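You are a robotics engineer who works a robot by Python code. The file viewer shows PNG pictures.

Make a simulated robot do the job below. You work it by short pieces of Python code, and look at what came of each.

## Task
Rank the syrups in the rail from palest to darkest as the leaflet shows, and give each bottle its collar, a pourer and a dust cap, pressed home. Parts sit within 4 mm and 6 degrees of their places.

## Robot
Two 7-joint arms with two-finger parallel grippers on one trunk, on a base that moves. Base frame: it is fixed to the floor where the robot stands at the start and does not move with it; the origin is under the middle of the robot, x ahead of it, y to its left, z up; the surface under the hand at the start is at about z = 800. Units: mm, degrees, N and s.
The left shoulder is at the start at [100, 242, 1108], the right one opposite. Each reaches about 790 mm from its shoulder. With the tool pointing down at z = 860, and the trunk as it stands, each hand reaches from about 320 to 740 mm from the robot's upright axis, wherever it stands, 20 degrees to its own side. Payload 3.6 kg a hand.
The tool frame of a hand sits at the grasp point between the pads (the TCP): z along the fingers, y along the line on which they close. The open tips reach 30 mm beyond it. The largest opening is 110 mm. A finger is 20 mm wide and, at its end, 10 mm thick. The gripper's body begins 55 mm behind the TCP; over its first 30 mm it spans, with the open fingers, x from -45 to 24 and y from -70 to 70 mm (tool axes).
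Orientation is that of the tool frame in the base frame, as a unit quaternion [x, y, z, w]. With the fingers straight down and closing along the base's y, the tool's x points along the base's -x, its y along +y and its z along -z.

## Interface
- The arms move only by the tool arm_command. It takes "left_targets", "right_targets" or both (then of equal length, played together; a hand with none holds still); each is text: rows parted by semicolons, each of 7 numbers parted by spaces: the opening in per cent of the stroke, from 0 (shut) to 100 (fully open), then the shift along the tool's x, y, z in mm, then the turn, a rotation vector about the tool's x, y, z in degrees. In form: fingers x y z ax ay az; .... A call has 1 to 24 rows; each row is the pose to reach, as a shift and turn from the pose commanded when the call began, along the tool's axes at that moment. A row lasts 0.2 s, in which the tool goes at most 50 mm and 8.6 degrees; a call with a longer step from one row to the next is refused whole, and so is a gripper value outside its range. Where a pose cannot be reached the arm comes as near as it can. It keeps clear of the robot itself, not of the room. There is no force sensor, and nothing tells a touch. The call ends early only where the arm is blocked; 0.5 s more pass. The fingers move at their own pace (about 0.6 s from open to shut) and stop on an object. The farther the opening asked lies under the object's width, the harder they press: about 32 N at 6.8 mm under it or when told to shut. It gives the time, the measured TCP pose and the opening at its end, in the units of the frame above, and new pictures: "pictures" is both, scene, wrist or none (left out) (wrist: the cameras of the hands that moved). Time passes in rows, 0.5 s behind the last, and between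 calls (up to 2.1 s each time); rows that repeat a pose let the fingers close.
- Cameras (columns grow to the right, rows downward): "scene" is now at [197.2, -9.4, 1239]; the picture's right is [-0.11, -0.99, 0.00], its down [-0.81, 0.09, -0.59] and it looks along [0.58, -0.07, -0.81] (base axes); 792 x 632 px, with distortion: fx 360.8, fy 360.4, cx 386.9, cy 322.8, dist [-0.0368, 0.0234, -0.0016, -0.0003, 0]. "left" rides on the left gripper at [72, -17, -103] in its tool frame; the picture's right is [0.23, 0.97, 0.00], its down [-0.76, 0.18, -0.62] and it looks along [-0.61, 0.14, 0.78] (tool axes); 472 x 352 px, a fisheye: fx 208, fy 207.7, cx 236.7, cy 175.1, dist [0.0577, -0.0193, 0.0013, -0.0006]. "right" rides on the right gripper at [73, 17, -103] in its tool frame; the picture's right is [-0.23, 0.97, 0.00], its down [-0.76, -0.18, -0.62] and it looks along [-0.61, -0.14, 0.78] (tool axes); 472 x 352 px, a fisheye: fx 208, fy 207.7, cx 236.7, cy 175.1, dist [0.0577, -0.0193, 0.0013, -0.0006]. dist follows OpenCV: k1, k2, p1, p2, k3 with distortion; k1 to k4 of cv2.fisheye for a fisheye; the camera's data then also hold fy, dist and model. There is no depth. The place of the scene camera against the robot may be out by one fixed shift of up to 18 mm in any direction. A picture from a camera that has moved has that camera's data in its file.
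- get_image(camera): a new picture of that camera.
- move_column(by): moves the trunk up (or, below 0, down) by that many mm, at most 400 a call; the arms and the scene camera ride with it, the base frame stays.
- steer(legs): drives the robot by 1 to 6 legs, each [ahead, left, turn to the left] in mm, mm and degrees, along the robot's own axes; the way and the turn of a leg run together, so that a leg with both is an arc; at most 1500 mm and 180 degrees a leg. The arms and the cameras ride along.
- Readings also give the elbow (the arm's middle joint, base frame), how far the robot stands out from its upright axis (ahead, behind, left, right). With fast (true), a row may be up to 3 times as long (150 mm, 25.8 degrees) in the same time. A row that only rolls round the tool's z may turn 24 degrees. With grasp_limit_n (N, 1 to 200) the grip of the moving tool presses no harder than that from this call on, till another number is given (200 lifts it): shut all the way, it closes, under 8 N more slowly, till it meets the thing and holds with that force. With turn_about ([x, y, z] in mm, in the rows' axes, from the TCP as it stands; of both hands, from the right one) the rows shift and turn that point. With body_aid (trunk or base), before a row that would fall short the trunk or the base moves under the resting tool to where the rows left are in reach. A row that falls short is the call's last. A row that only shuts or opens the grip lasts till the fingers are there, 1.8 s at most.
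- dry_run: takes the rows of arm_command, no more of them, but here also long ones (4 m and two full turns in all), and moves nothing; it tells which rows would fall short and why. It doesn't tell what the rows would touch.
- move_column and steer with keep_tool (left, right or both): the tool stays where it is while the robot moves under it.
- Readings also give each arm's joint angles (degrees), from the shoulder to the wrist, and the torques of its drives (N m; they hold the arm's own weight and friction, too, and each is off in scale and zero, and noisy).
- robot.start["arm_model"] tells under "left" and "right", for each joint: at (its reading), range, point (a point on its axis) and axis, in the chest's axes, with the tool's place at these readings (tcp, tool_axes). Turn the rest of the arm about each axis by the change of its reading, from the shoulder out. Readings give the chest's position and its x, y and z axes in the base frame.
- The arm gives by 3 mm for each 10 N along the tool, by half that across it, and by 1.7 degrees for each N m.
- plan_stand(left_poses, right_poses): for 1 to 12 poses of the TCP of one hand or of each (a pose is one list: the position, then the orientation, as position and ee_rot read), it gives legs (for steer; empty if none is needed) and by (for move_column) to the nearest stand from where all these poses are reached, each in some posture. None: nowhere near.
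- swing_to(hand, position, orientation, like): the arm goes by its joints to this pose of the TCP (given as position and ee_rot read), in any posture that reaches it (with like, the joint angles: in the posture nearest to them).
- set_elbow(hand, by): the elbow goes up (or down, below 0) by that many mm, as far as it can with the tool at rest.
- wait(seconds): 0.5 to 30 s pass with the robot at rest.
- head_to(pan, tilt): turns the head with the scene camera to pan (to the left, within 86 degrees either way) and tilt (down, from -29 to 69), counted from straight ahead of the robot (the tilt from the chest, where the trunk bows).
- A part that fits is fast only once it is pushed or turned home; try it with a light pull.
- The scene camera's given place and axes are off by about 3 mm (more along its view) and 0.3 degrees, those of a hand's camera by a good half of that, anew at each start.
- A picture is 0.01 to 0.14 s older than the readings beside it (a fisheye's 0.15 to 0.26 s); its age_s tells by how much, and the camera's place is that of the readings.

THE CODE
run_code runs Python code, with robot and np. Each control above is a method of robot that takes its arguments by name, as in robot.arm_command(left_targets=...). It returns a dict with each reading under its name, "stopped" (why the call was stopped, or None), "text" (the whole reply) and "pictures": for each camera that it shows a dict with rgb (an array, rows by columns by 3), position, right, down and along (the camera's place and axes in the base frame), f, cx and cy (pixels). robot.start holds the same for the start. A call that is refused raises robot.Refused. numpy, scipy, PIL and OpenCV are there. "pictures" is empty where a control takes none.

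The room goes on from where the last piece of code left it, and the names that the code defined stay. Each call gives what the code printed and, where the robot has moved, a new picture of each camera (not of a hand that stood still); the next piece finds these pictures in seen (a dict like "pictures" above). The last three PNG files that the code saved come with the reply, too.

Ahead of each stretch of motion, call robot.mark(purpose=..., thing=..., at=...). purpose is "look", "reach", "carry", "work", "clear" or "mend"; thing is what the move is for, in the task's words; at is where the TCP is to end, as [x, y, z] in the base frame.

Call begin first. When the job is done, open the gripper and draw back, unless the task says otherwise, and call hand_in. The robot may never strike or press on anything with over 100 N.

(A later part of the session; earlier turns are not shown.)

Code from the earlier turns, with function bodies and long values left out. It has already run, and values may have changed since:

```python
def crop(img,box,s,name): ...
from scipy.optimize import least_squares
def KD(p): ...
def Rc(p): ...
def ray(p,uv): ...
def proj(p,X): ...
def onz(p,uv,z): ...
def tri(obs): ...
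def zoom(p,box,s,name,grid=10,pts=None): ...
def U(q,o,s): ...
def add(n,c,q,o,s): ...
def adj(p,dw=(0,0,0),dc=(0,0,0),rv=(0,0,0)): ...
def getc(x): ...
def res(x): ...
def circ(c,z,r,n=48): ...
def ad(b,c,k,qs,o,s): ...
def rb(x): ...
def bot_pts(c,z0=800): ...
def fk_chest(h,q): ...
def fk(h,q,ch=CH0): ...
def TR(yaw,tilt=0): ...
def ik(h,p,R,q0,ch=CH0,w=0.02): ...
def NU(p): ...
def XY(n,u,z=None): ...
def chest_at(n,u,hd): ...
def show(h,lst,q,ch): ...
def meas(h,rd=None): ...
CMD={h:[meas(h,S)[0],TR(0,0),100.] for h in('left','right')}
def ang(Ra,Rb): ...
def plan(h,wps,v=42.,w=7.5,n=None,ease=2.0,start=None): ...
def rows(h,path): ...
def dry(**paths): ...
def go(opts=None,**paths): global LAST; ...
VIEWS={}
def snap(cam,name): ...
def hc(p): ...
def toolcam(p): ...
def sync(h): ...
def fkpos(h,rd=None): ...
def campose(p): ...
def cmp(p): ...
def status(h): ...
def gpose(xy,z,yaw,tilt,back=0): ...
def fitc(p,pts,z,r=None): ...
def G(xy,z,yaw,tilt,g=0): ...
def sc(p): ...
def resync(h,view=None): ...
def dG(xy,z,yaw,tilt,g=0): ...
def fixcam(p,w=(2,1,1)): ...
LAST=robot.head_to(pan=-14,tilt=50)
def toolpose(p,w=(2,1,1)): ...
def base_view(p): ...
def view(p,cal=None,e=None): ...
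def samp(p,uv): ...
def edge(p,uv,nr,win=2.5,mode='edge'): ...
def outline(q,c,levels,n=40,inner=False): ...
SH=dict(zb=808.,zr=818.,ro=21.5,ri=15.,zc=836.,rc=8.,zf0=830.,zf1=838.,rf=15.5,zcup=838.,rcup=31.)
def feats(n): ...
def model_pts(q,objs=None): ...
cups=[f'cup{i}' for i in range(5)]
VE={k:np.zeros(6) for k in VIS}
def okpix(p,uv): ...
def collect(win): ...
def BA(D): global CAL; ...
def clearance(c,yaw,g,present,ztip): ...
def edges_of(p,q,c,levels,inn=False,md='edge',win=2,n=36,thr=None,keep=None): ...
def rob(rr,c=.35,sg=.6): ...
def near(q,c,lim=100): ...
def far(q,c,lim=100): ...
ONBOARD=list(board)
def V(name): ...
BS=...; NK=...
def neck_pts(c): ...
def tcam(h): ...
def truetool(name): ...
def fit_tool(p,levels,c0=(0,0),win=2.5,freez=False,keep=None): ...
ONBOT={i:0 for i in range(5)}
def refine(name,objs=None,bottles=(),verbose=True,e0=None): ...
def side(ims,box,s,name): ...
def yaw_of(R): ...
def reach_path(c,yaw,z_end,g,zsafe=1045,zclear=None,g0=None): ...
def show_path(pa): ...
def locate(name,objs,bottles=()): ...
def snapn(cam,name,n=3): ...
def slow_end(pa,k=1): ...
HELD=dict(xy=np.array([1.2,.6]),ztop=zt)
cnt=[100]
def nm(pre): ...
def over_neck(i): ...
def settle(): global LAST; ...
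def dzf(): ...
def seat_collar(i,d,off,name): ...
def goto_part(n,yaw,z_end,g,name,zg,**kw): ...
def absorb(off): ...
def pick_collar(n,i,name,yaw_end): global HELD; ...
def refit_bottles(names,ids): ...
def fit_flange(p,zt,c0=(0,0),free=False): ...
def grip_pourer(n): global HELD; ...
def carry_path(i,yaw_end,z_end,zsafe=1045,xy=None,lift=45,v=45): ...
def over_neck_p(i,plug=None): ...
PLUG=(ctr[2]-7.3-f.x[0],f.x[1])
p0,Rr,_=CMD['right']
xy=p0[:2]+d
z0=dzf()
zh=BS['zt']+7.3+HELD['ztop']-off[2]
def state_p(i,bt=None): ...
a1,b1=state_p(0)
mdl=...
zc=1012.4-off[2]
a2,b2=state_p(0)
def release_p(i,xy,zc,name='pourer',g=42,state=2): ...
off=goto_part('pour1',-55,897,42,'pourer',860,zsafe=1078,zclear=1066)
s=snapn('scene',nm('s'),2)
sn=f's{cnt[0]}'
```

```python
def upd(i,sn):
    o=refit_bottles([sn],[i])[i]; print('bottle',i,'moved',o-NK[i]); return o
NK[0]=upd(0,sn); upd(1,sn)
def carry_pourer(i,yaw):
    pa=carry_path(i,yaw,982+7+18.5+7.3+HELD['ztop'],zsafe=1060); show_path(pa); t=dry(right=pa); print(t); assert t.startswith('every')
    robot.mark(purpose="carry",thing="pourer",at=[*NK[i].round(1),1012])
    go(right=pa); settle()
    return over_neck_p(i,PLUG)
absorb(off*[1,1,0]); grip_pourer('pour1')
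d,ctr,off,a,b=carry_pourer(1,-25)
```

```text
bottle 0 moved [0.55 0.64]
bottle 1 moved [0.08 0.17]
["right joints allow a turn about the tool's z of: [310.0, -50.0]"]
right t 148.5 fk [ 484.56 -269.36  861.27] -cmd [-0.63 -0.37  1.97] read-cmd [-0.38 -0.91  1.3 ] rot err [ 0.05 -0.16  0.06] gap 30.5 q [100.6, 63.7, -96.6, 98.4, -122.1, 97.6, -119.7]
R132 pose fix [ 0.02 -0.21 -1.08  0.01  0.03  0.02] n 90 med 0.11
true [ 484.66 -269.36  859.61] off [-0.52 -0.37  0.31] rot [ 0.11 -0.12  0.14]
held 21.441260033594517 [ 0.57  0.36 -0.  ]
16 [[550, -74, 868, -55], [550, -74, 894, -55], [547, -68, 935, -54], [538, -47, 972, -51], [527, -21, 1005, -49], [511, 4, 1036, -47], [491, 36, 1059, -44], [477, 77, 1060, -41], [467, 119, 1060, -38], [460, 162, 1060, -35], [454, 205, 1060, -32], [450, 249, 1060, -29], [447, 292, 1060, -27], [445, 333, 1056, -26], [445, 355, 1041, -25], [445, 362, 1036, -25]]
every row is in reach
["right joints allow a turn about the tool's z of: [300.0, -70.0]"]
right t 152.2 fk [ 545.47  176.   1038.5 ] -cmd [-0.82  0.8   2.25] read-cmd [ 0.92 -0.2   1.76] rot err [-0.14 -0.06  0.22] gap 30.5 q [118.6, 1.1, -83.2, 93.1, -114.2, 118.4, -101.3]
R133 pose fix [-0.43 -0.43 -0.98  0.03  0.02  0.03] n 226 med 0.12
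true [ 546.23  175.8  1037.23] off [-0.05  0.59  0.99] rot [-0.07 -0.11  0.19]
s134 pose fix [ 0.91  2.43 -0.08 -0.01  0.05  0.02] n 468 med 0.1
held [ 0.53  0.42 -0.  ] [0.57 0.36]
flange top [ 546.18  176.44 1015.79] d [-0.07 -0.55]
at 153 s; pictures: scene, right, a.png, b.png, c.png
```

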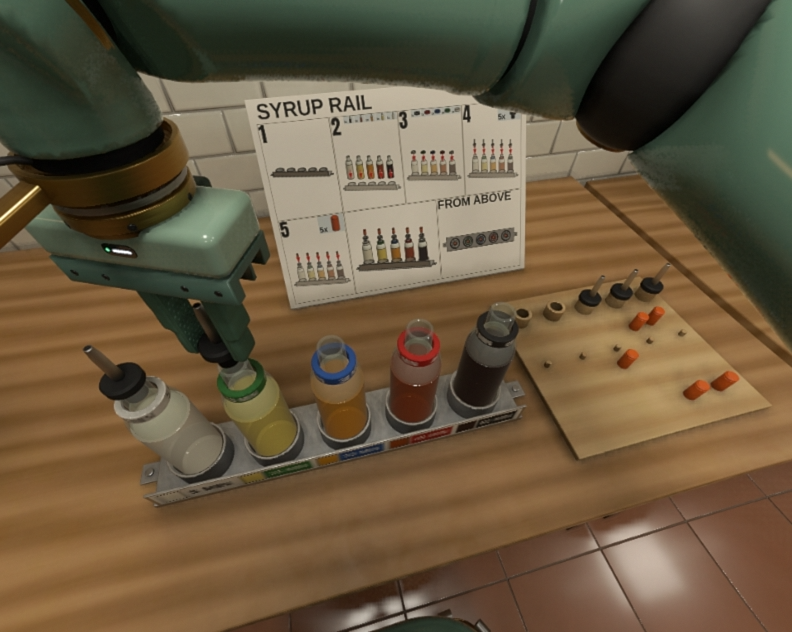

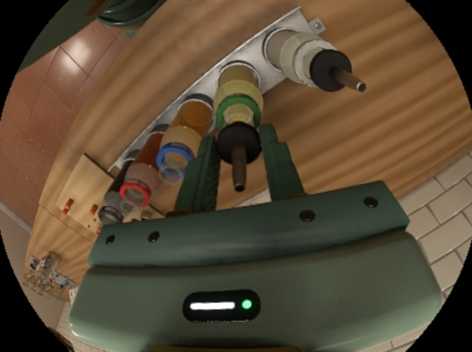

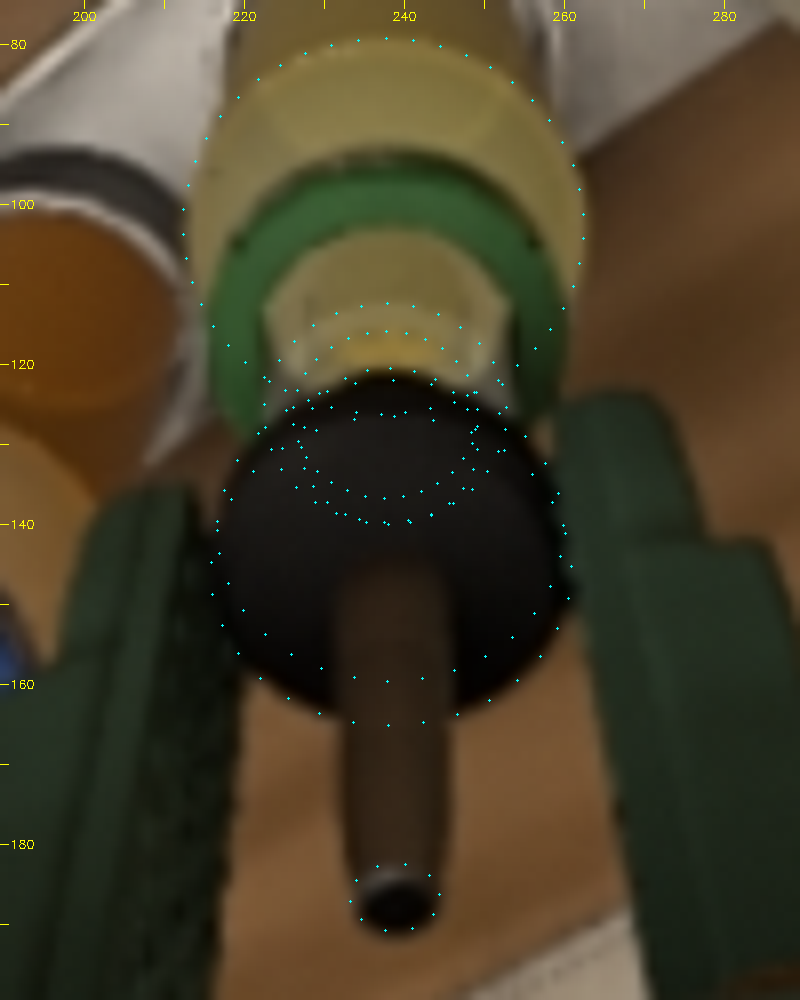

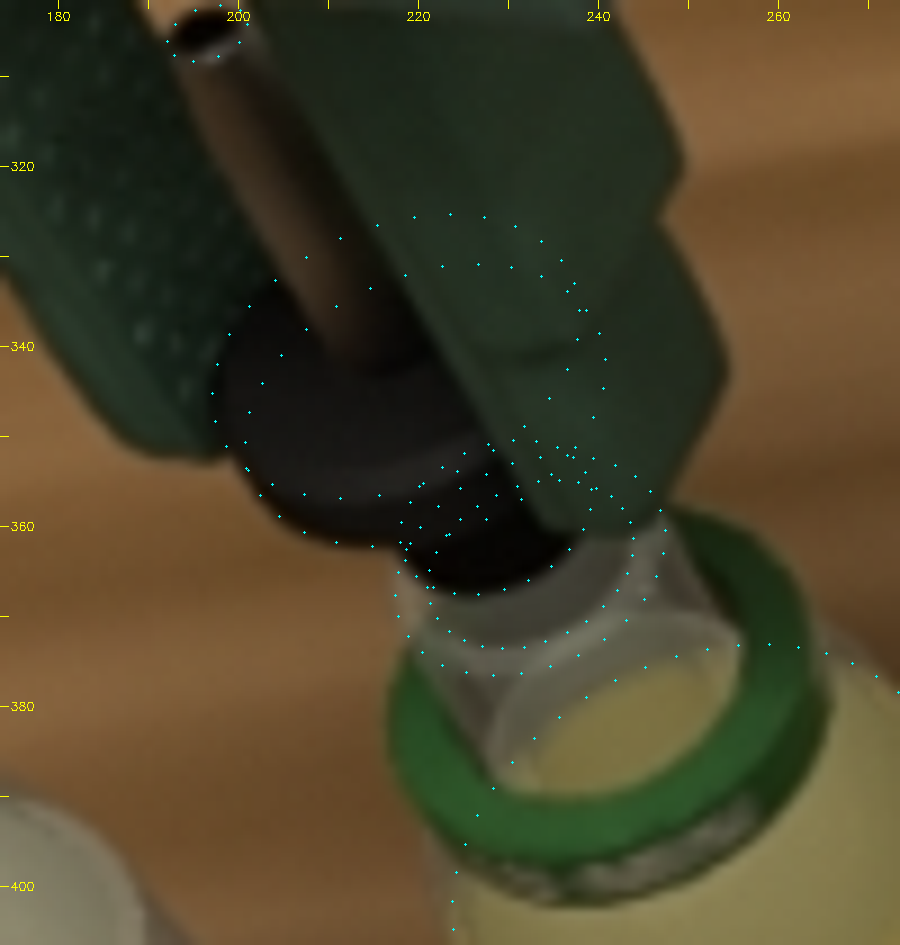

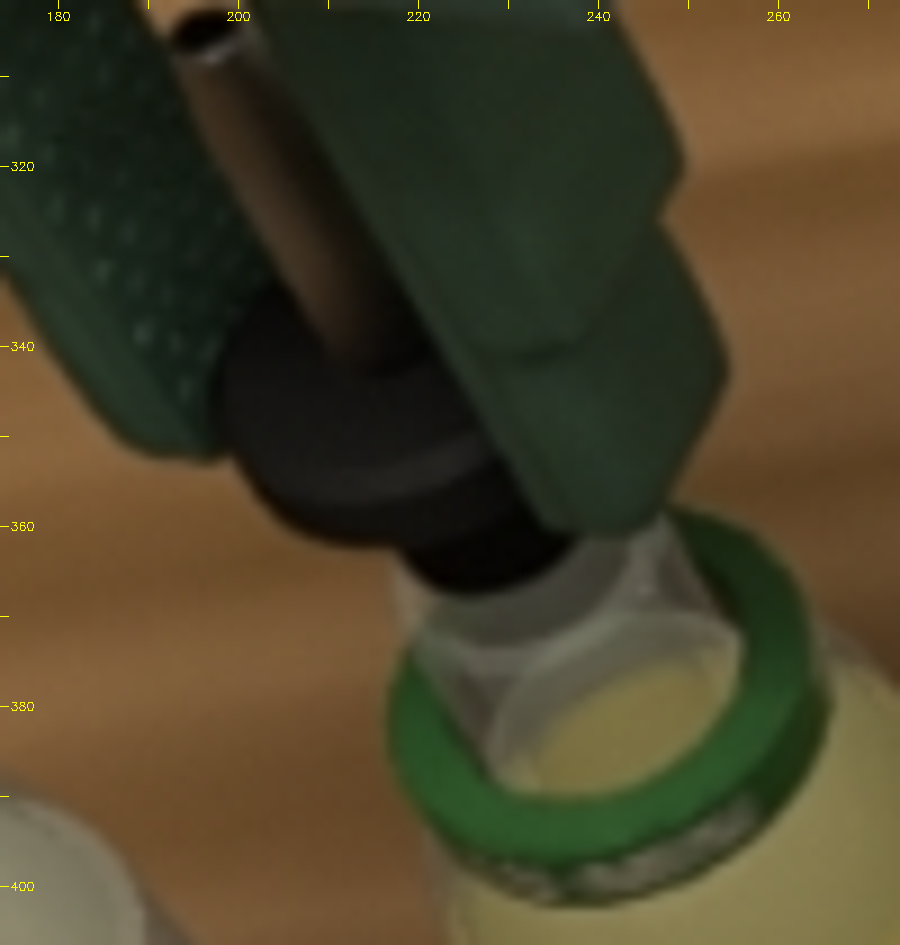

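```python
def rise(name,i,dz0=0):
    p=VIEWS[name];qq=V(name); best=None
    for z_ in(0,2,4):
        z=z_
        for win in(1.8,1.2):
            o=edges_of(p,qq,NK[i],[(BS['zl']+z,BS['rl'])],win=win,thr=2,keep=near(qq,NK[i],80),n=72)
            f=least_squares(lambda x:rob(np.sum((proj(qq,np.c_[NK[i]+np.c_[np.cos(o[:,0]),np.sin(o[:,0])]*BS['rl'],np.full(len(o),BS['zl']+x[0])])-o[:,2:4])*o[:,4:6],1)),[z]); z=f.x[0]
        sc_=o[:,6].sum()
        if best is None or sc_>best[0]: best=(sc_,z)
    return round(best[1],2)
def seat_pourer(i,d,off):
    p0,Rr,_=CMD['right']; xy=p0[:2]+d; z0=dzf(); ztip=HELD['ztop']+7.3+PLUG[0]-off[2]
    go(right=[(np.r_[xy,p0[2]-1.5],Rr,0),(np.r_[xy,983+ztip],Rr,0),(np.r_[xy,979.5+ztip],Rr,0),(np.r_[xy,976+ztip],Rr,0)])
    print('catch',dzf()-z0); assert dzf()-z0<2.2
    robot.mark(purpose="work",thing="pourer",at=[*NK[i].round(1),1012])
    zc=983.5+7.3+HELD['ztop']-off[2]
    go(right=[(np.r_[xy,zc+z],Rr,0) for z in(5,-1,-6,-9.5,-9.5)]); print('press',dzf()-z0)
    a1,b1=state_p(i)
    go(right=[(np.r_[xy,zc+z],Rr,0) for z in(-1,4.5,4.5)]); print('pull',dzf()-z0)
    a2,b2=state_p(i)
    r=rise(b2,i)-rise(b1,i); print('bottle rose',r)
    side([VIEWS[a1],VIEWS[a2]],(200,75,280,195),6,'c.png')
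    u=proj(V(b1),np.r_[NK[i],965]).round().astype(int); side([VIEWS[b1],VIEWS[b2]],(u[0]-50,u[1]-55,u[0]+50,u[1]+55),6,'b.png')
    return xy,zc,r
xy,zc,r_=seat_pourer(1,d,off)
```

```text
["right joints allow a turn about the tool's z of: [300.0, -70.0]"]
right t 153.9 fk [ 545.4   174.6  1024.49] -cmd [-0.82 -0.05  2.25] read-cmd [ 0.08 -1.45  0.87] rot err [-0.08 -0.18  0.15] gap 30.5 q [117.0, 1.6, -84.0, 94.5, -115.0, 116.9, -99.9]
catch -0.3469057979025365
["right joints allow a turn about the tool's z of: [290.0, -70.0]"]
right t 154.9 fk [ 545.67  175.38 1012.76] -cmd [-0.55  0.72 11.  ] read-cmd [0.28 1.35 9.25] rot err [-0.11 -0.14  0.08] gap 30.5 q [115.7, 1.5, -84.9, 94.8, -115.6, 115.7, -99.1]
press 8.280258312675187
R135 pose fix [-0.16 -0.77  0.04  0.02  0.09  0.02] n 201 med 0.11
true [ 546.01  174.72 1011.98] off [-0.2   0.07 10.23] rot [ 0.03 -0.2   0.12]
held [ 0.57  0.33 -0.  ] [0.57 0.36] flange bottom z 983.2357251295076
["right joints allow a turn about the tool's z of: [300.0, -70.0]"]
right t 155.8 fk [ 545.7   174.97 1016.  ] -cmd [-0.52  0.32  0.25] read-cmd [ 0.08 -0.75 -0.35] rot err [ 0.02 -0.18  0.14] gap 30.5 q [116.3, 1.7, -84.6, 95.1, -115.1, 115.8, -99.0]
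pull -2.0896353026853376
R137 pose fix [ 0.1  -0.46 -1.97  0.04  0.04  0.04] n 200 med 0.11
true [ 546.19  174.24 1013.68] off [-0.03 -0.41 -2.07] rot [ 0.14 -0.17  0.15]
held [ 0.58  0.37 -0.  ] [0.57 0.36] flange bottom z 984.943354359383
bottle rose 2.13
at 156 s; pictures: scene, right, c.png, b.png
```

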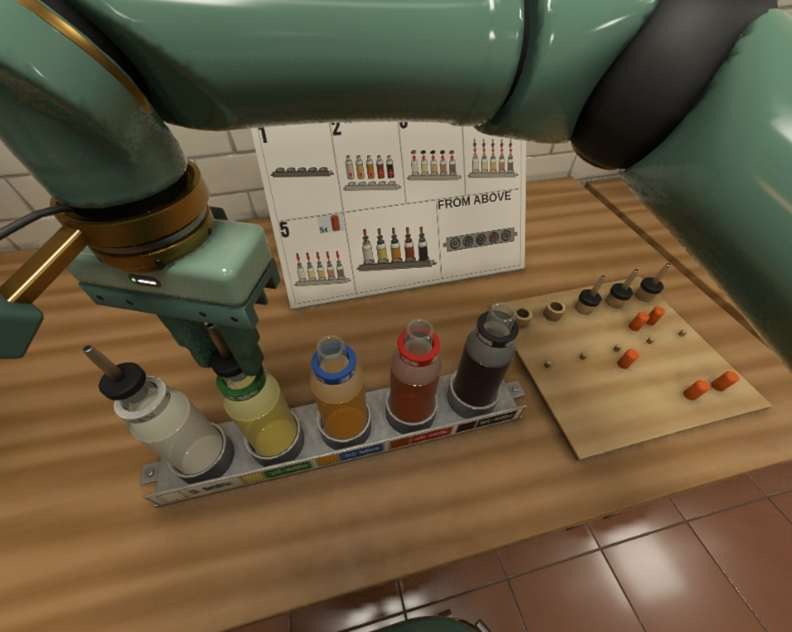

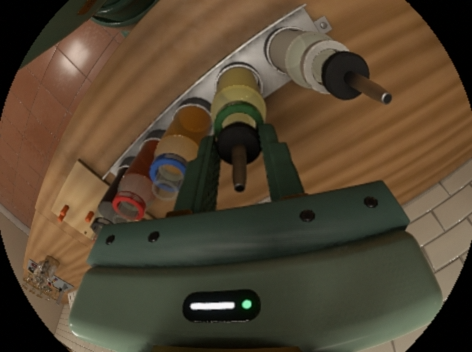

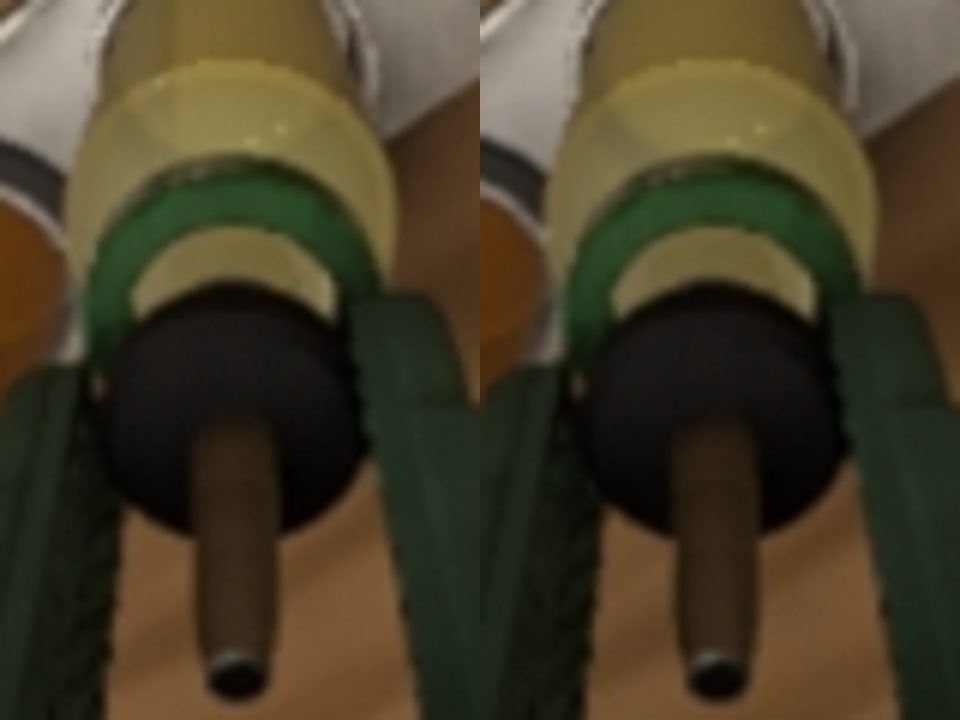

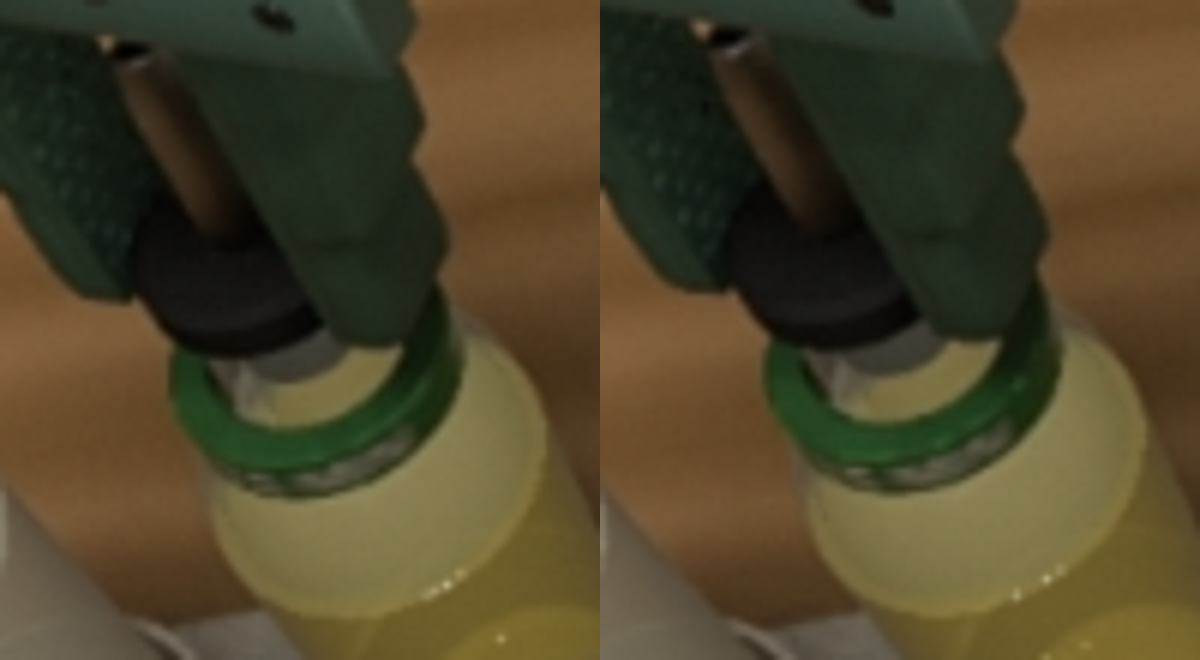

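```python
release_p(1,xy,zc)
off=goto_part('pour2',-65,897,42,'pourer',860,zsafe=1076,zclear=1064)
s=snapn('scene',nm('s'),2); sn=f's{cnt[0]}'; refine(sn,cups+[n for n in ONBOARD if n[:3]=='cap'],[2,3,4],e0=VE['s18'].copy())
NK[1]=upd(1,sn); upd(2,sn)
assert np.linalg.norm(off)<3
absorb(off*[1,1,.5]); grip_pourer('pour2')
d,ctr,off,a,b=carry_pourer(2,-45)
```

```text
["right joints allow a turn about the tool's z of: [300.0, -70.0]"]
right t 156.8 fk [ 546.1   174.02 1012.44] -cmd [-0.12 -0.63  1.89] read-cmd [ 1.48 -0.65  1.75] rot err [ 0.16 -0.15 -0.03] gap 46.3 q [115.8, 1.9, -84.8, 95.3, -115.3, 115.4, -98.7]
17 [[445, 361, 1022, -25], [445, 361, 1054, -25], [445, 330, 1075, -28], [447, 286, 1076, -31], [448, 242, 1076, -34], [450, 198, 1076, -38], [454, 155, 1076, -41], [460, 111, 1076, -45], [470, 68, 1076, -49], [486, 28, 1073, -53], [502, -10, 1057, -57], [517, -44, 1034, -60], [531, -76, 1007, -63], [541, -106, 977, -64], [549, -129, 940, -65], [550, -132, 908, -65], [550, -132, 897, -65]]
every row is in reach
["right joints allow a turn about the tool's z of: [320.0, -50.0]"]
right t 160.7 fk [ 464.2  -323.23  897.52] -cmd [-0.26 -0.2   0.52] read-cmd [-1.26 -0.46  0.8 ] rot err [-0.12 -0.01  0.08] gap 46.3 q [105.8, 68.4, -96.9, 93.2, -121.7, 103.5, -122.6]
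R139 pose fix [-0.39 -1.08 -0.32 -0.01 -0.01  0.02] n 131 med 0.11
true [ 463.94 -324.24  897.31] off [-0.52 -1.2   0.31] rot [-0.21 -0.03  0.18]
s140 pose fix [ 0.72  2.43 -0.08  0.01  0.05  0.02] n 378 med 0.1
bottle 1 moved [-0.02  0.05]
bottle 2 moved [0.16 0.06]
["right joints allow a turn about the tool's z of: [300.0, -50.0]"]
right t 163.1 fk [ 465.41 -321.73  859.75] -cmd [1.35 1.33 0.45] read-cmd [1.74 1.56 1.5 ] rot err [-0.14  0.03  0.18] gap 30.7 q [100.6, 67.6, -96.9, 92.4, -121.0, 97.2, -119.6]
R141 pose fix [-0.78 -0.79 -0.42  0.    0.02 -0.01] n 106 med 0.1
true [ 464.73 -322.52  859.75] off [0.67 0.54 0.45] rot [-0.15  0.06  0.21]
held 21.582670899697746 [-0.67  0.24 -0.  ]
15 [[550, -132, 868, -65], [550, -132, 894, -65], [548, -124, 934, -64], [540, -97, 968, -63], [530, -66, 997, -61], [517, -34, 1024, -59], [504, 0, 1047, -57], [488, 39, 1060, -55], [474, 80, 1060, -53], [463, 122, 1060, -50], [454, 165, 1060, -48], [447, 208, 1060, -46], [442, 248, 1056, -45], [443, 270, 1041, -45], [443, 278, 1036, -45]]
every row is in reach
["right joints allow a turn about the tool's z of: [280.0, -90.0]"]
right t 166.5 fk [ 514.09   99.4  1036.87] -cmd [0.34 1.97 0.49] read-cmd [1.55 1.26 1.42] rot err [-0.16 -0.08 -0.11] gap 30.7 q [116.2, 16.2, -81.2, 107.7, -115.6, 121.1, -82.7]
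R142 pose fix [-0.72 -0.59  0.44  0.    0.01 -0.02] n 145 med 0.11
true [ 514.01   99.07 1037.33] off [0.26 1.63 0.95] rot [-0.1  -0.19  0.06]
s143 pose fix [ 0.92  2.43 -0.01 -0.01  0.06  0.01] n 420 med 0.1
held [-0.8  0.3 -0. ] [-0.67  0.24]
flange top [ 514.63   98.46 1015.76] d [-0.46 -1.5 ]
at 167 s; pictures: scene, right, a.png, b.png, c.png
```

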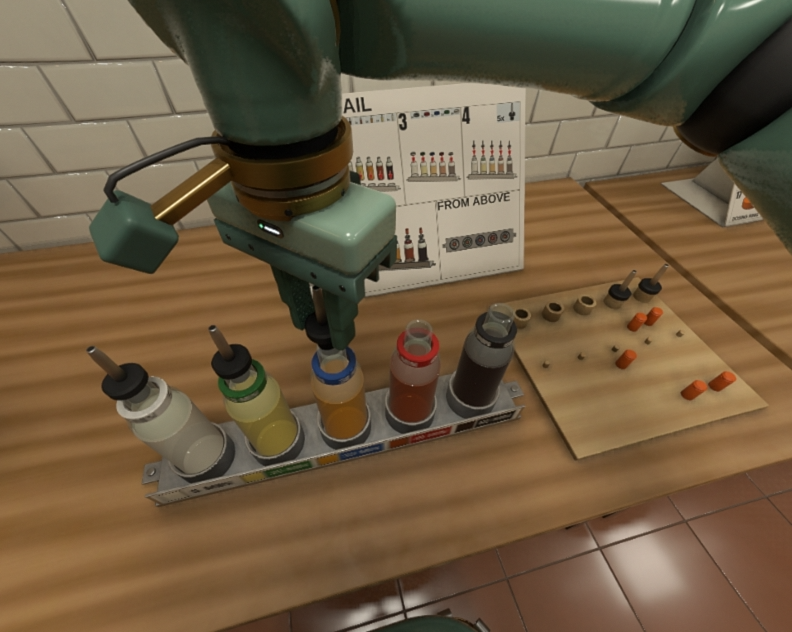

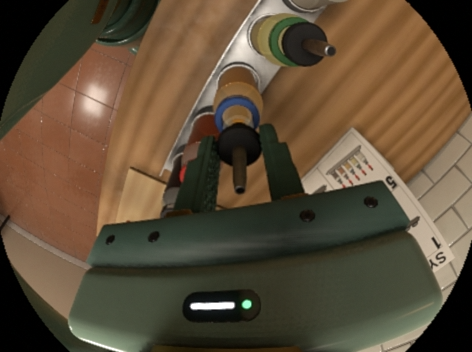

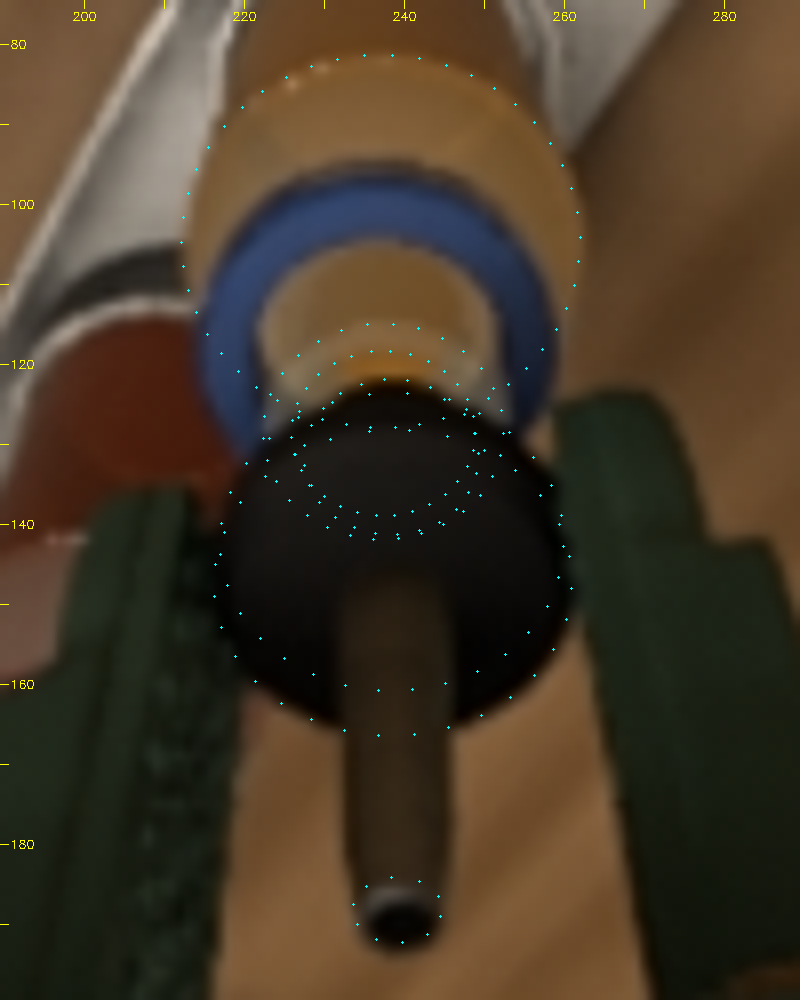

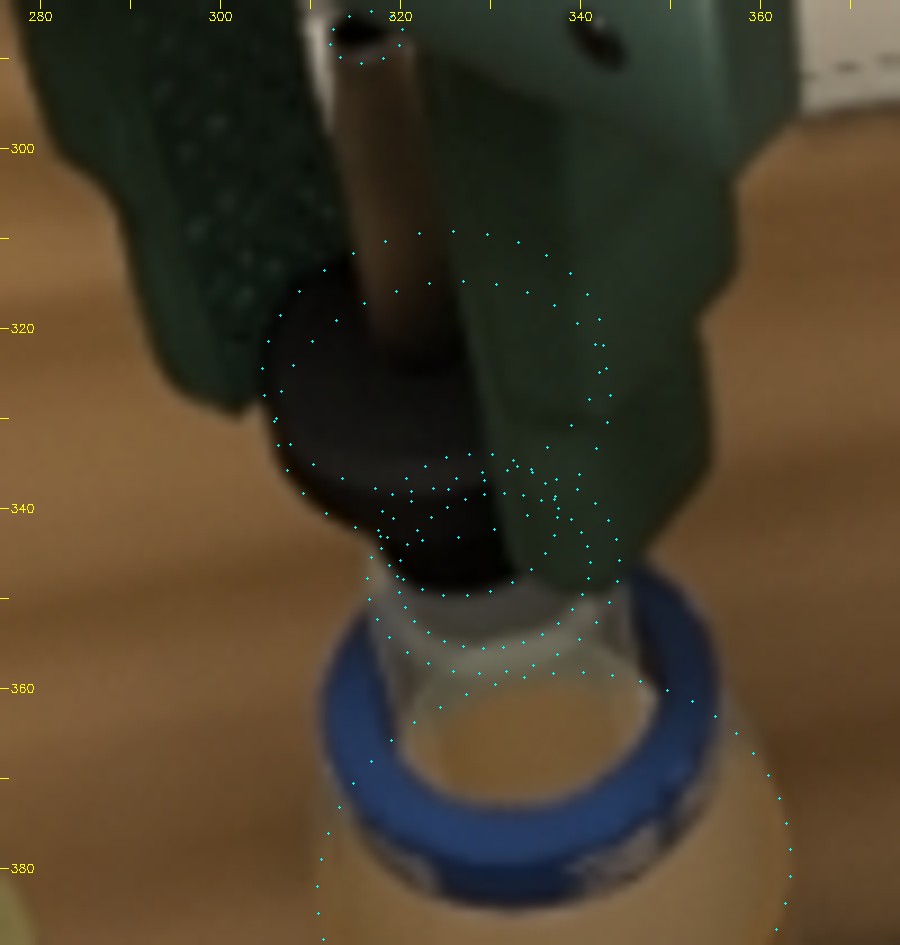

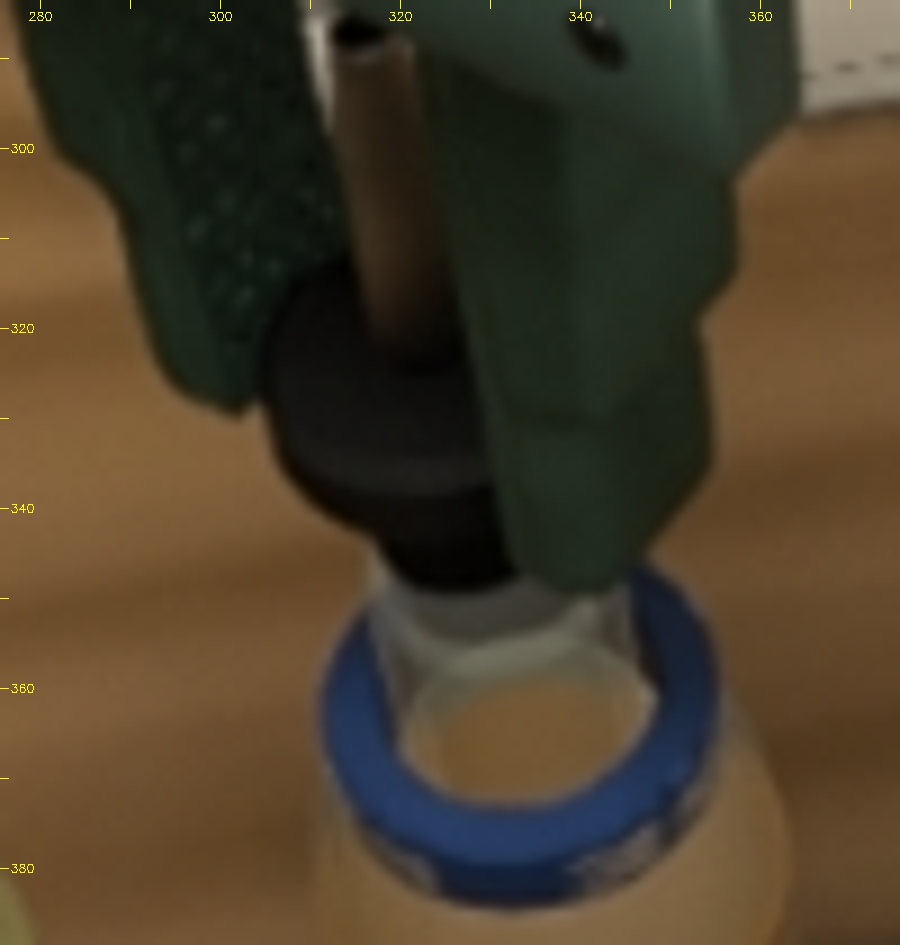

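```python
xy,zc,r_=seat_pourer(2,d,off)
```

```text
["right joints allow a turn about the tool's z of: [280.0, -90.0]"]
right t 168.1 fk [ 513.86   97.77 1022.83] -cmd [0.57 1.84 0.42] read-cmd [1.31 1.07 0.29] rot err [-0.13 -0.17 -0.04] gap 30.7 q [114.6, 16.7, -82.0, 109.0, -116.6, 119.7, -81.6]
catch -0.2960914169016178
["right joints allow a turn about the tool's z of: [280.0, -90.0]"]
right t 169.2 fk [ 514.09   96.72 1010.93] -cmd [0.8  0.78 9.  ] read-cmd [ 1.71  0.47 10.97] rot err [-0.16 -0.2  -0.1 ] gap 30.7 q [112.1, 16.7, -82.0, 109.5, -119.0, 119.8, -81.4]
press 8.98753021641312
R144 pose fix [-0.77  0.82 -0.29 -0.02  0.03 -0.03] n 116 med 0.11
true [ 513.56   97.52 1011.33] off [0.27 1.59 9.4 ] rot [-0.16 -0.22  0.02]
held [-0.82  0.27 -0.  ] [-0.67  0.24] flange bottom z 982.4493735325216
["right joints allow a turn about the tool's z of: [280.0, -90.0]"]
right t 170.0 fk [ 513.21   98.31 1015.64] -cmd [-0.07  2.38 -0.29] read-cmd [ 0.91  0.77 -1.33] rot err [-0.09 -0.23  0.01] gap 30.7 q [112.7, 16.6, -81.7, 109.6, -118.5, 120.0, -81.3]
pull -1.306722301849959
R146 pose fix [-0.63 -0.54 -2.04 -0.01  0.    0.03] n 117 med 0.12
true [ 512.97   97.24 1013.11] off [-0.32  1.3  -2.82] rot [-0.14 -0.26  0.04]
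held [-0.85  0.3  -0.  ] [-0.67  0.24] flange bottom z 984.2273303870617
bottle rose 2.0300000000000002
at 170 s; pictures: scene, right, c.png, b.png
```

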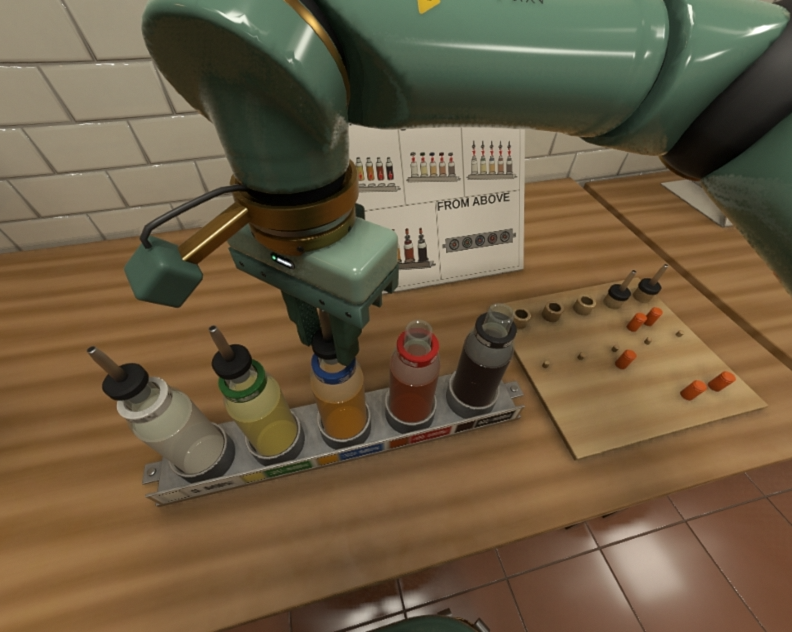

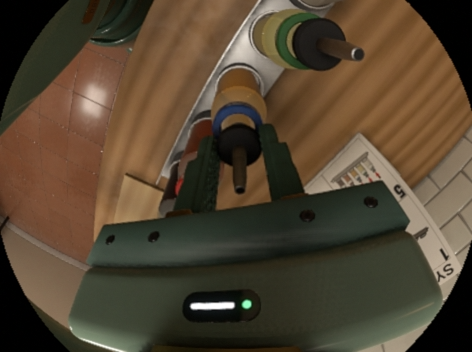

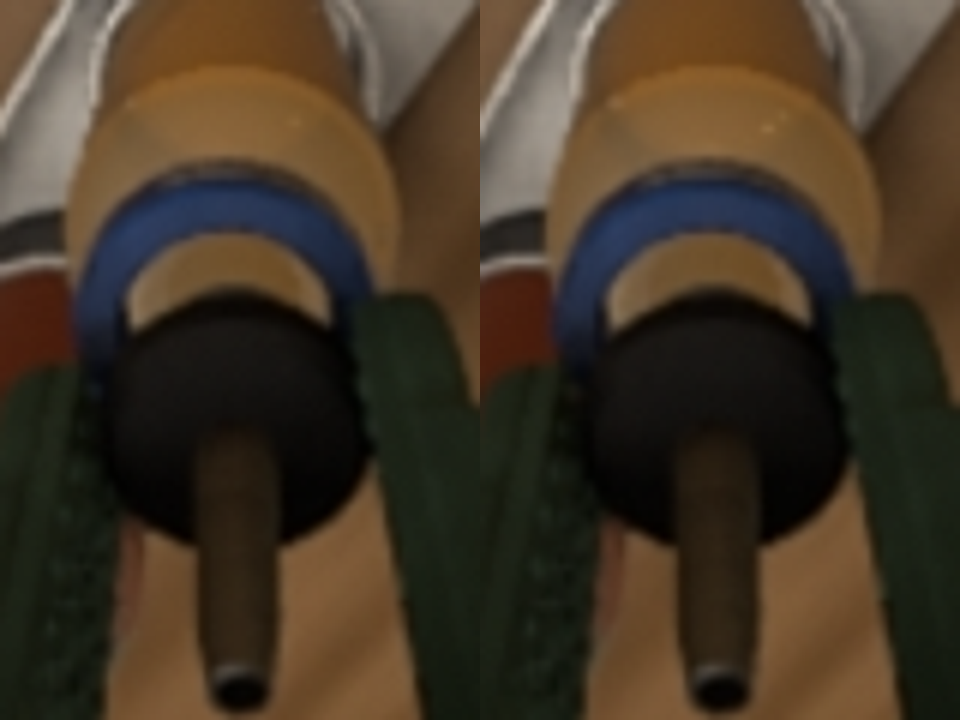

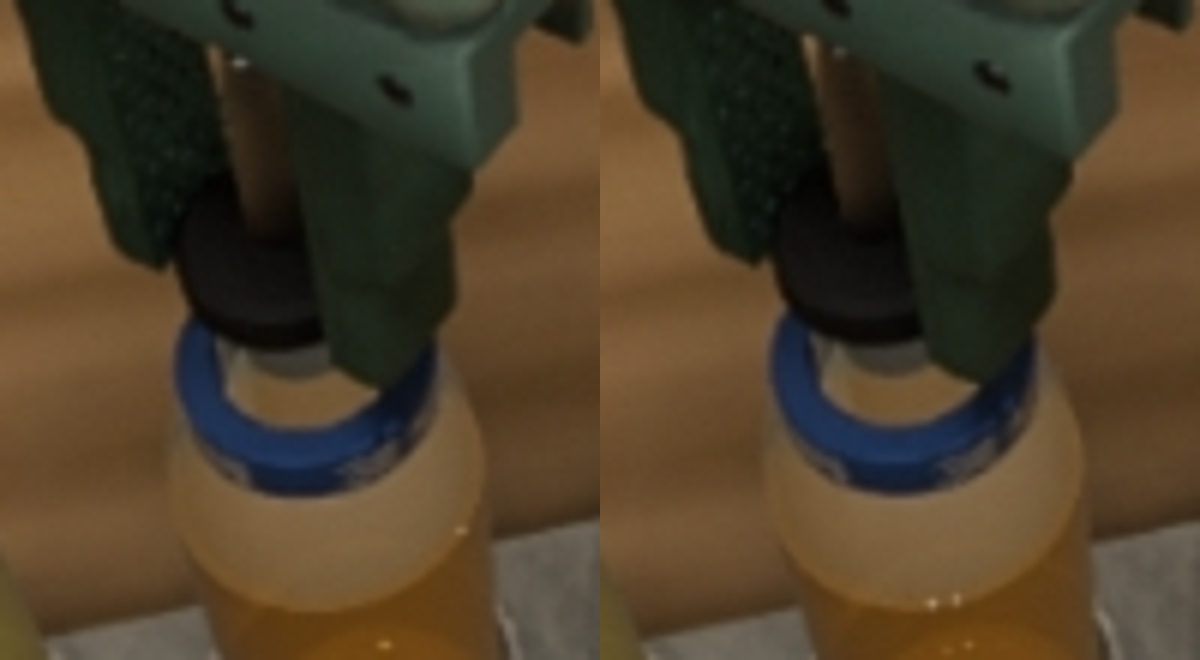

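```python
release_p(2,xy,zc-.5)
off=goto_part('pour3',-60,897,42,'pourer',860,zsafe=1074,zclear=1060)
s=snapn('scene',nm('s'),2); sn=f's{cnt[0]}'; refine(sn,cups+[n for n in ONBOARD if n[:3]=='cap'],[0,1,3,4],e0=VE['s18'].copy())
NK[2]=upd(2,sn); upd(3,sn)
assert np.linalg.norm(off)<3
absorb(off*[1,1,.5]); grip_pourer('pour3')
d,ctr,off,a,b=carry_pourer(3,-58)
```

```text
["right joints allow a turn about the tool's z of: [280.0, -90.0]"]
right t 171.3 fk [ 513.2    97.34 1012.04] -cmd [-0.09  1.4   1.81] read-cmd [0.21 1.07 0.37] rot err [-0.12 -0.3  -0.08] gap 46.5 q [112.3, 16.8, -82.0, 109.9, -118.8, 119.6, -81.0]
16 [[443, 276, 1021, -45], [443, 276, 1055, -45], [443, 241, 1074, -46], [447, 197, 1074, -48], [454, 153, 1074, -49], [462, 110, 1074, -50], [471, 66, 1074, -52], [482, 23, 1072, -53], [494, -18, 1063, -55], [506, -59, 1049, -57], [518, -97, 1030, -58], [530, -133, 1007, -59], [541, -164, 978, -60], [549, -187, 941, -60], [550, -190, 908, -60], [550, -190, 897, -60]]
every row is in reach
["right joints allow a turn about the tool's z of: [330.0, -30.0]"]
right t 175.0 fk [ 443.39 -374.73  897.38] -cmd [0.12 2.52 0.38] read-cmd [1.23 1.35 0.  ] rot err [ 0.01 -0.12  0.25] gap 46.5 q [109.3, 71.2, -100.7, 86.1, -119.7, 102.7, -137.5]
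R148 pose fix [-0.36 -0.63 -0.44  0.01 -0.01 -0.01] n 154 med 0.11
true [ 443.   -376.59  896.7 ] off [-0.27  0.66 -0.3 ] rot [-0.1  -0.12  0.28]
s149 pose fix [ 0.9   2.38 -0.06 -0.01  0.06  0.02] n 372 med 0.1
bottle 2 moved [ 0.17 -0.01]
bottle 3 moved [0.11 0.06]
["right joints allow a turn about the tool's z of: [310.0, -40.0]"]
right t 177.3 fk [ 443.73 -377.17  860.73] -cmd [0.86 0.15 1.43] read-cmd [ 0.93 -1.09  1.6 ] rot err [-0.1  -0.13  0.15] gap 30.4 q [104.0, 70.5, -100.5, 84.7, -118.0, 96.1, -135.0]
R150 pose fix [-0.67 -0.72 -0.48  0.    0.   -0.03] n 118 med 0.17
true [ 442.96 -378.37  860.07] off [ 0.09 -1.06  0.77] rot [-0.05 -0.07  0.24]
held 21.90551736652185 [ 1.15  0.41 -0.  ]
14 [[550, -190, 868, -60], [550, -190, 895, -60], [547, -181, 936, -60], [539, -155, 971, -60], [529, -121, 999, -60], [520, -84, 1022, -59], [511, -44, 1040, -59], [501, -2, 1054, -59], [488, 40, 1060, -59], [471, 82, 1060, -58], [454, 123, 1060, -58], [441, 163, 1056, -58], [443, 185, 1042, -58], [444, 193, 1037, -58]]
every row is in reach
["right joints allow a turn about the tool's z of: [270.0, -100.0]"]
right t 180.5 fk [ 484.12   18.12 1039.81] -cmd [0.52 0.2  3.11] read-cmd [ 2.7  -1.12  2.69] rot err [-0.08  0.08 -0.05] gap 30.4 q [116.1, 32.1, -80.5, 117.2, -115.2, 123.4, -77.2]
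R151 pose fix [ 0.11 -0.1  -0.08  0.    0.01  0.04] n 113 med 0.11
true [ 484.55   17.73 1039.21] off [ 0.96 -0.2   2.51] rot [0.04 0.09 0.06]
s152 pose fix [ 1.02  2.48 -0.08 -0.01  0.07  0.01] n 375 med 0.1
held [ 1.03  0.35 -0.  ] [1.15 0.41]
flange top [ 484.69   18.88 1017.31] d [-0.87  0.23]
at 181 s; pictures: scene, right, a.png, b.png, c.png
```

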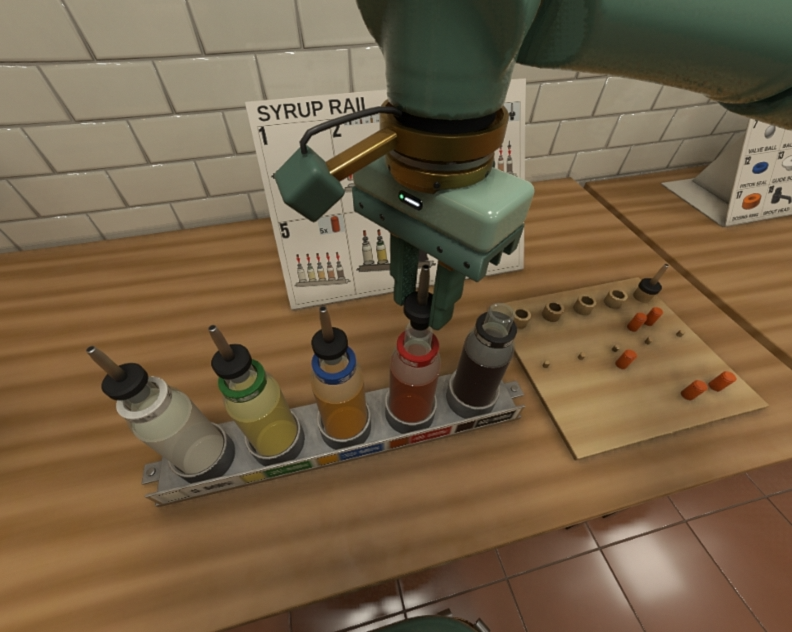

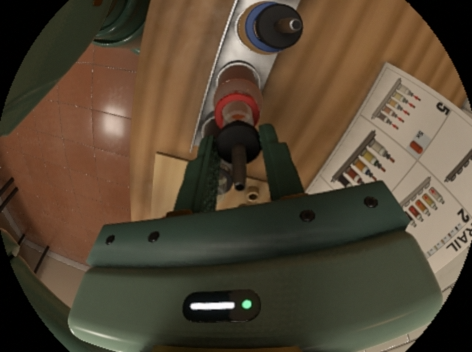

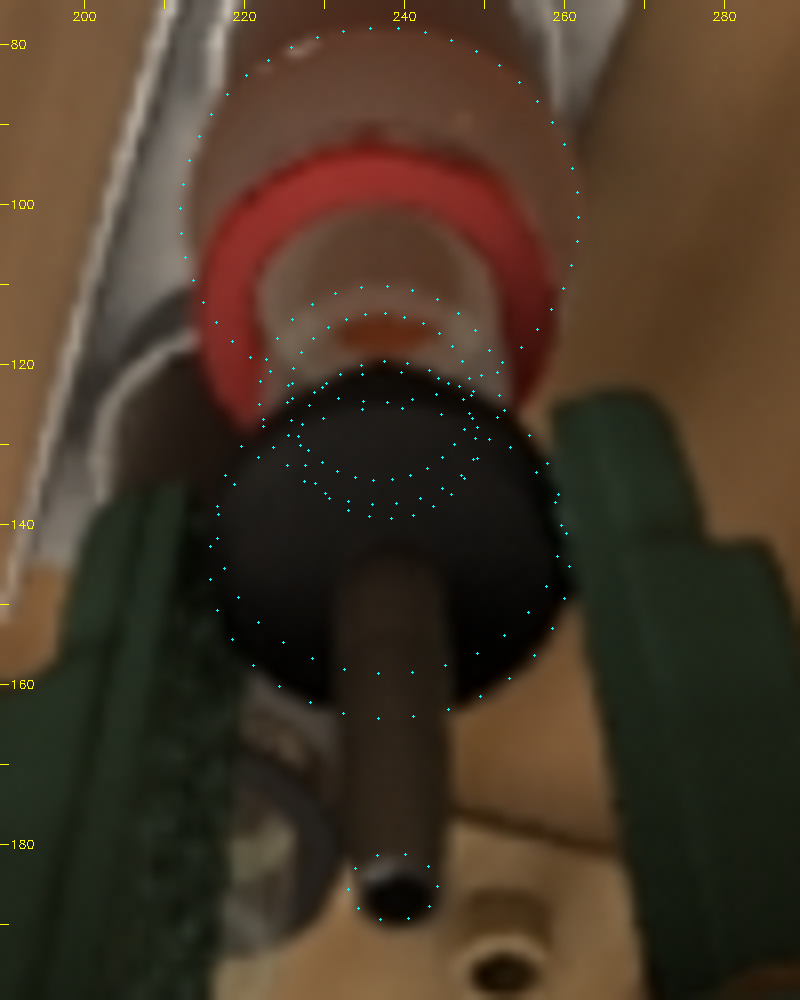

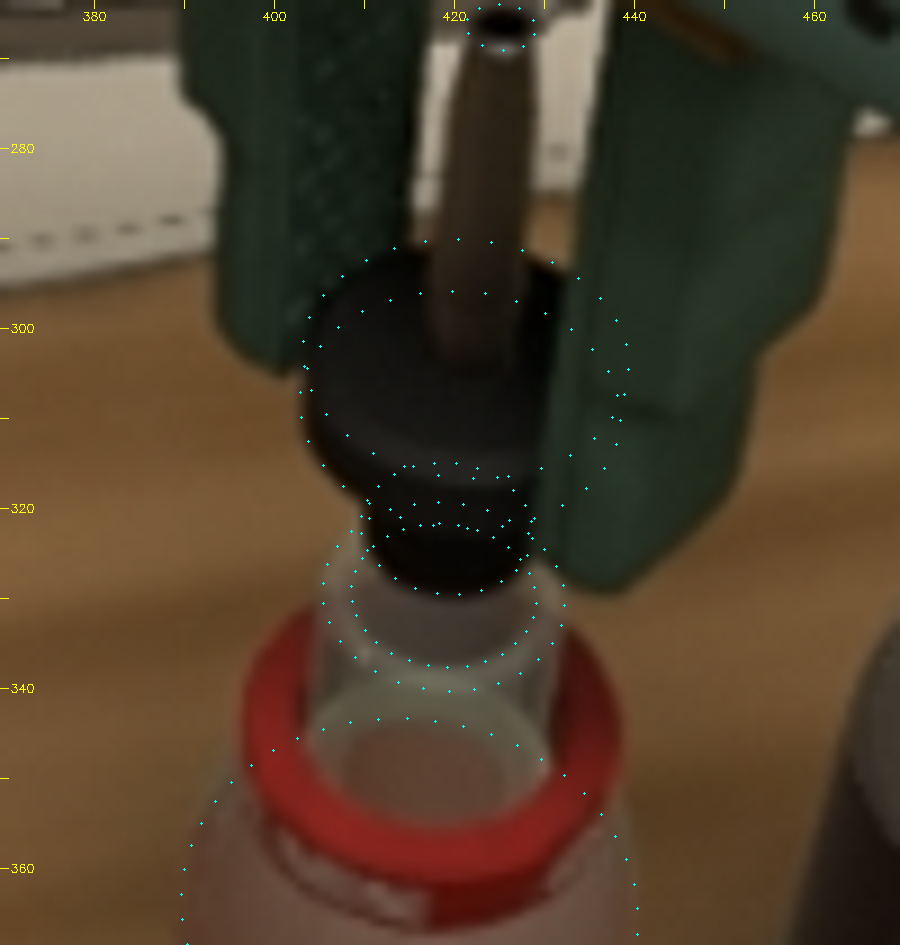

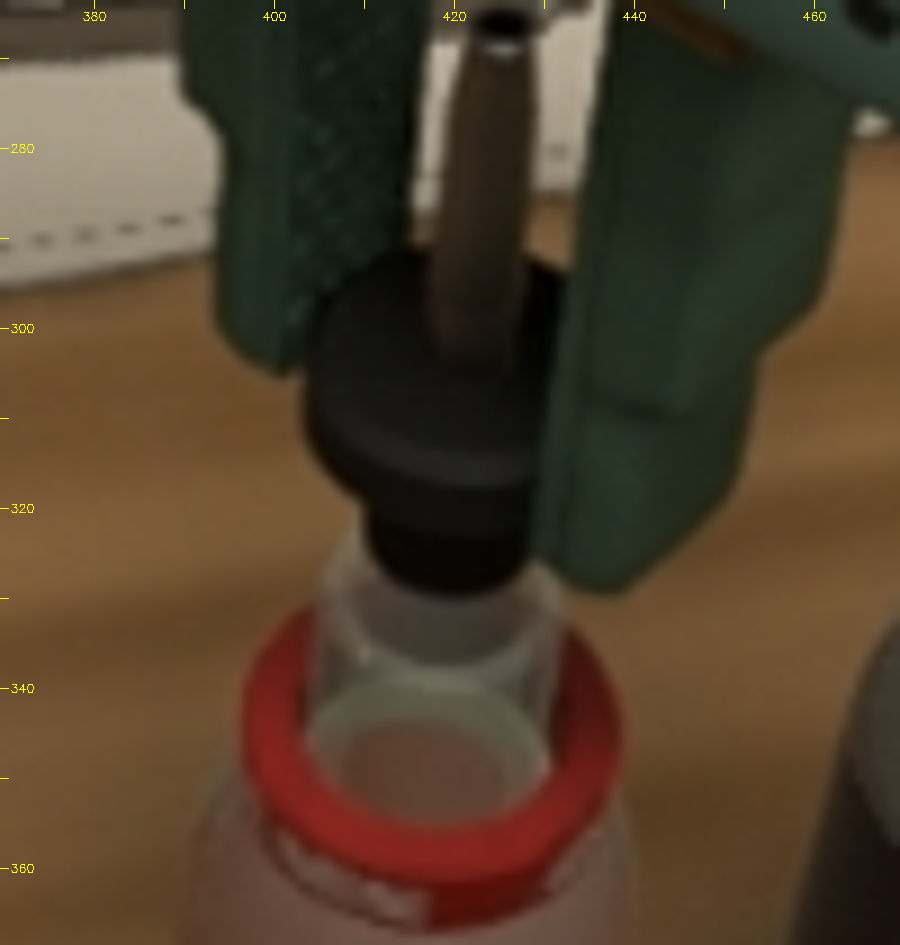

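```python
xy,zc,r_=seat_pourer(3,d+[.2,0],off-[0,0,.6])
```

```text
["right joints allow a turn about the tool's z of: [270.0, -100.0]"]
right t 182.1 fk [ 483.3    18.64 1023.75] -cmd [0.37 0.49 1.97] read-cmd [1.57 0.75 0.42] rot err [0.02 0.12 0.04] gap 30.4 q [114.1, 32.4, -81.2, 118.6, -116.3, 121.7, -75.7]
catch -1.4723421267584627
["right joints allow a turn about the tool's z of: [270.0, -100.0]"]
right t 183.5 fk [ 484.13   18.56 1012.83] -cmd [ 1.2   0.41 11.53] read-cmd [ 0.87  1.05 10.9 ] rot err [-0.08 -0.33  0.05] gap 30.4 q [112.8, 32.6, -81.9, 119.5, -117.4, 120.3, -74.6]
press 8.39047348079714
R153 pose fix [-0.38 -0.03 -0.17 -0.   -0.   -0.01] n 79 med 0.09
true [ 483.64   18.55 1012.38] off [ 0.71  0.4  11.09] rot [-0.06 -0.32  0.1 ]
held [ 1.09  0.29 -0.  ] [1.15 0.41] flange bottom z 983.1788375774966
["right joints allow a turn about the tool's z of: [270.0, -100.0]"]
right t 184.2 fk [ 484.52   19.01 1015.51] -cmd [1.59 0.85 0.22] read-cmd [ 1.97 -0.95 -0.5 ] rot err [-0.17 -0.17  0.02] gap 30.4 q [113.4, 32.5, -81.8, 119.4, -117.0, 120.7, -74.7]
pull -2.9510745019337037
R155 pose fix [-0.45  0.32 -0.5   0.02 -0.01  0.  ] n 77 med 0.11
true [ 484.1    18.94 1014.44] off [ 1.17  0.79 -0.86] rot [-0.15 -0.07  0.04]
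held [ 1.09  0.29 -0.  ] [1.15 0.41] flange bottom z 985.2362018434538
bottle rose 2.13
at 184 s; pictures: scene, right, c.png, b.png
```

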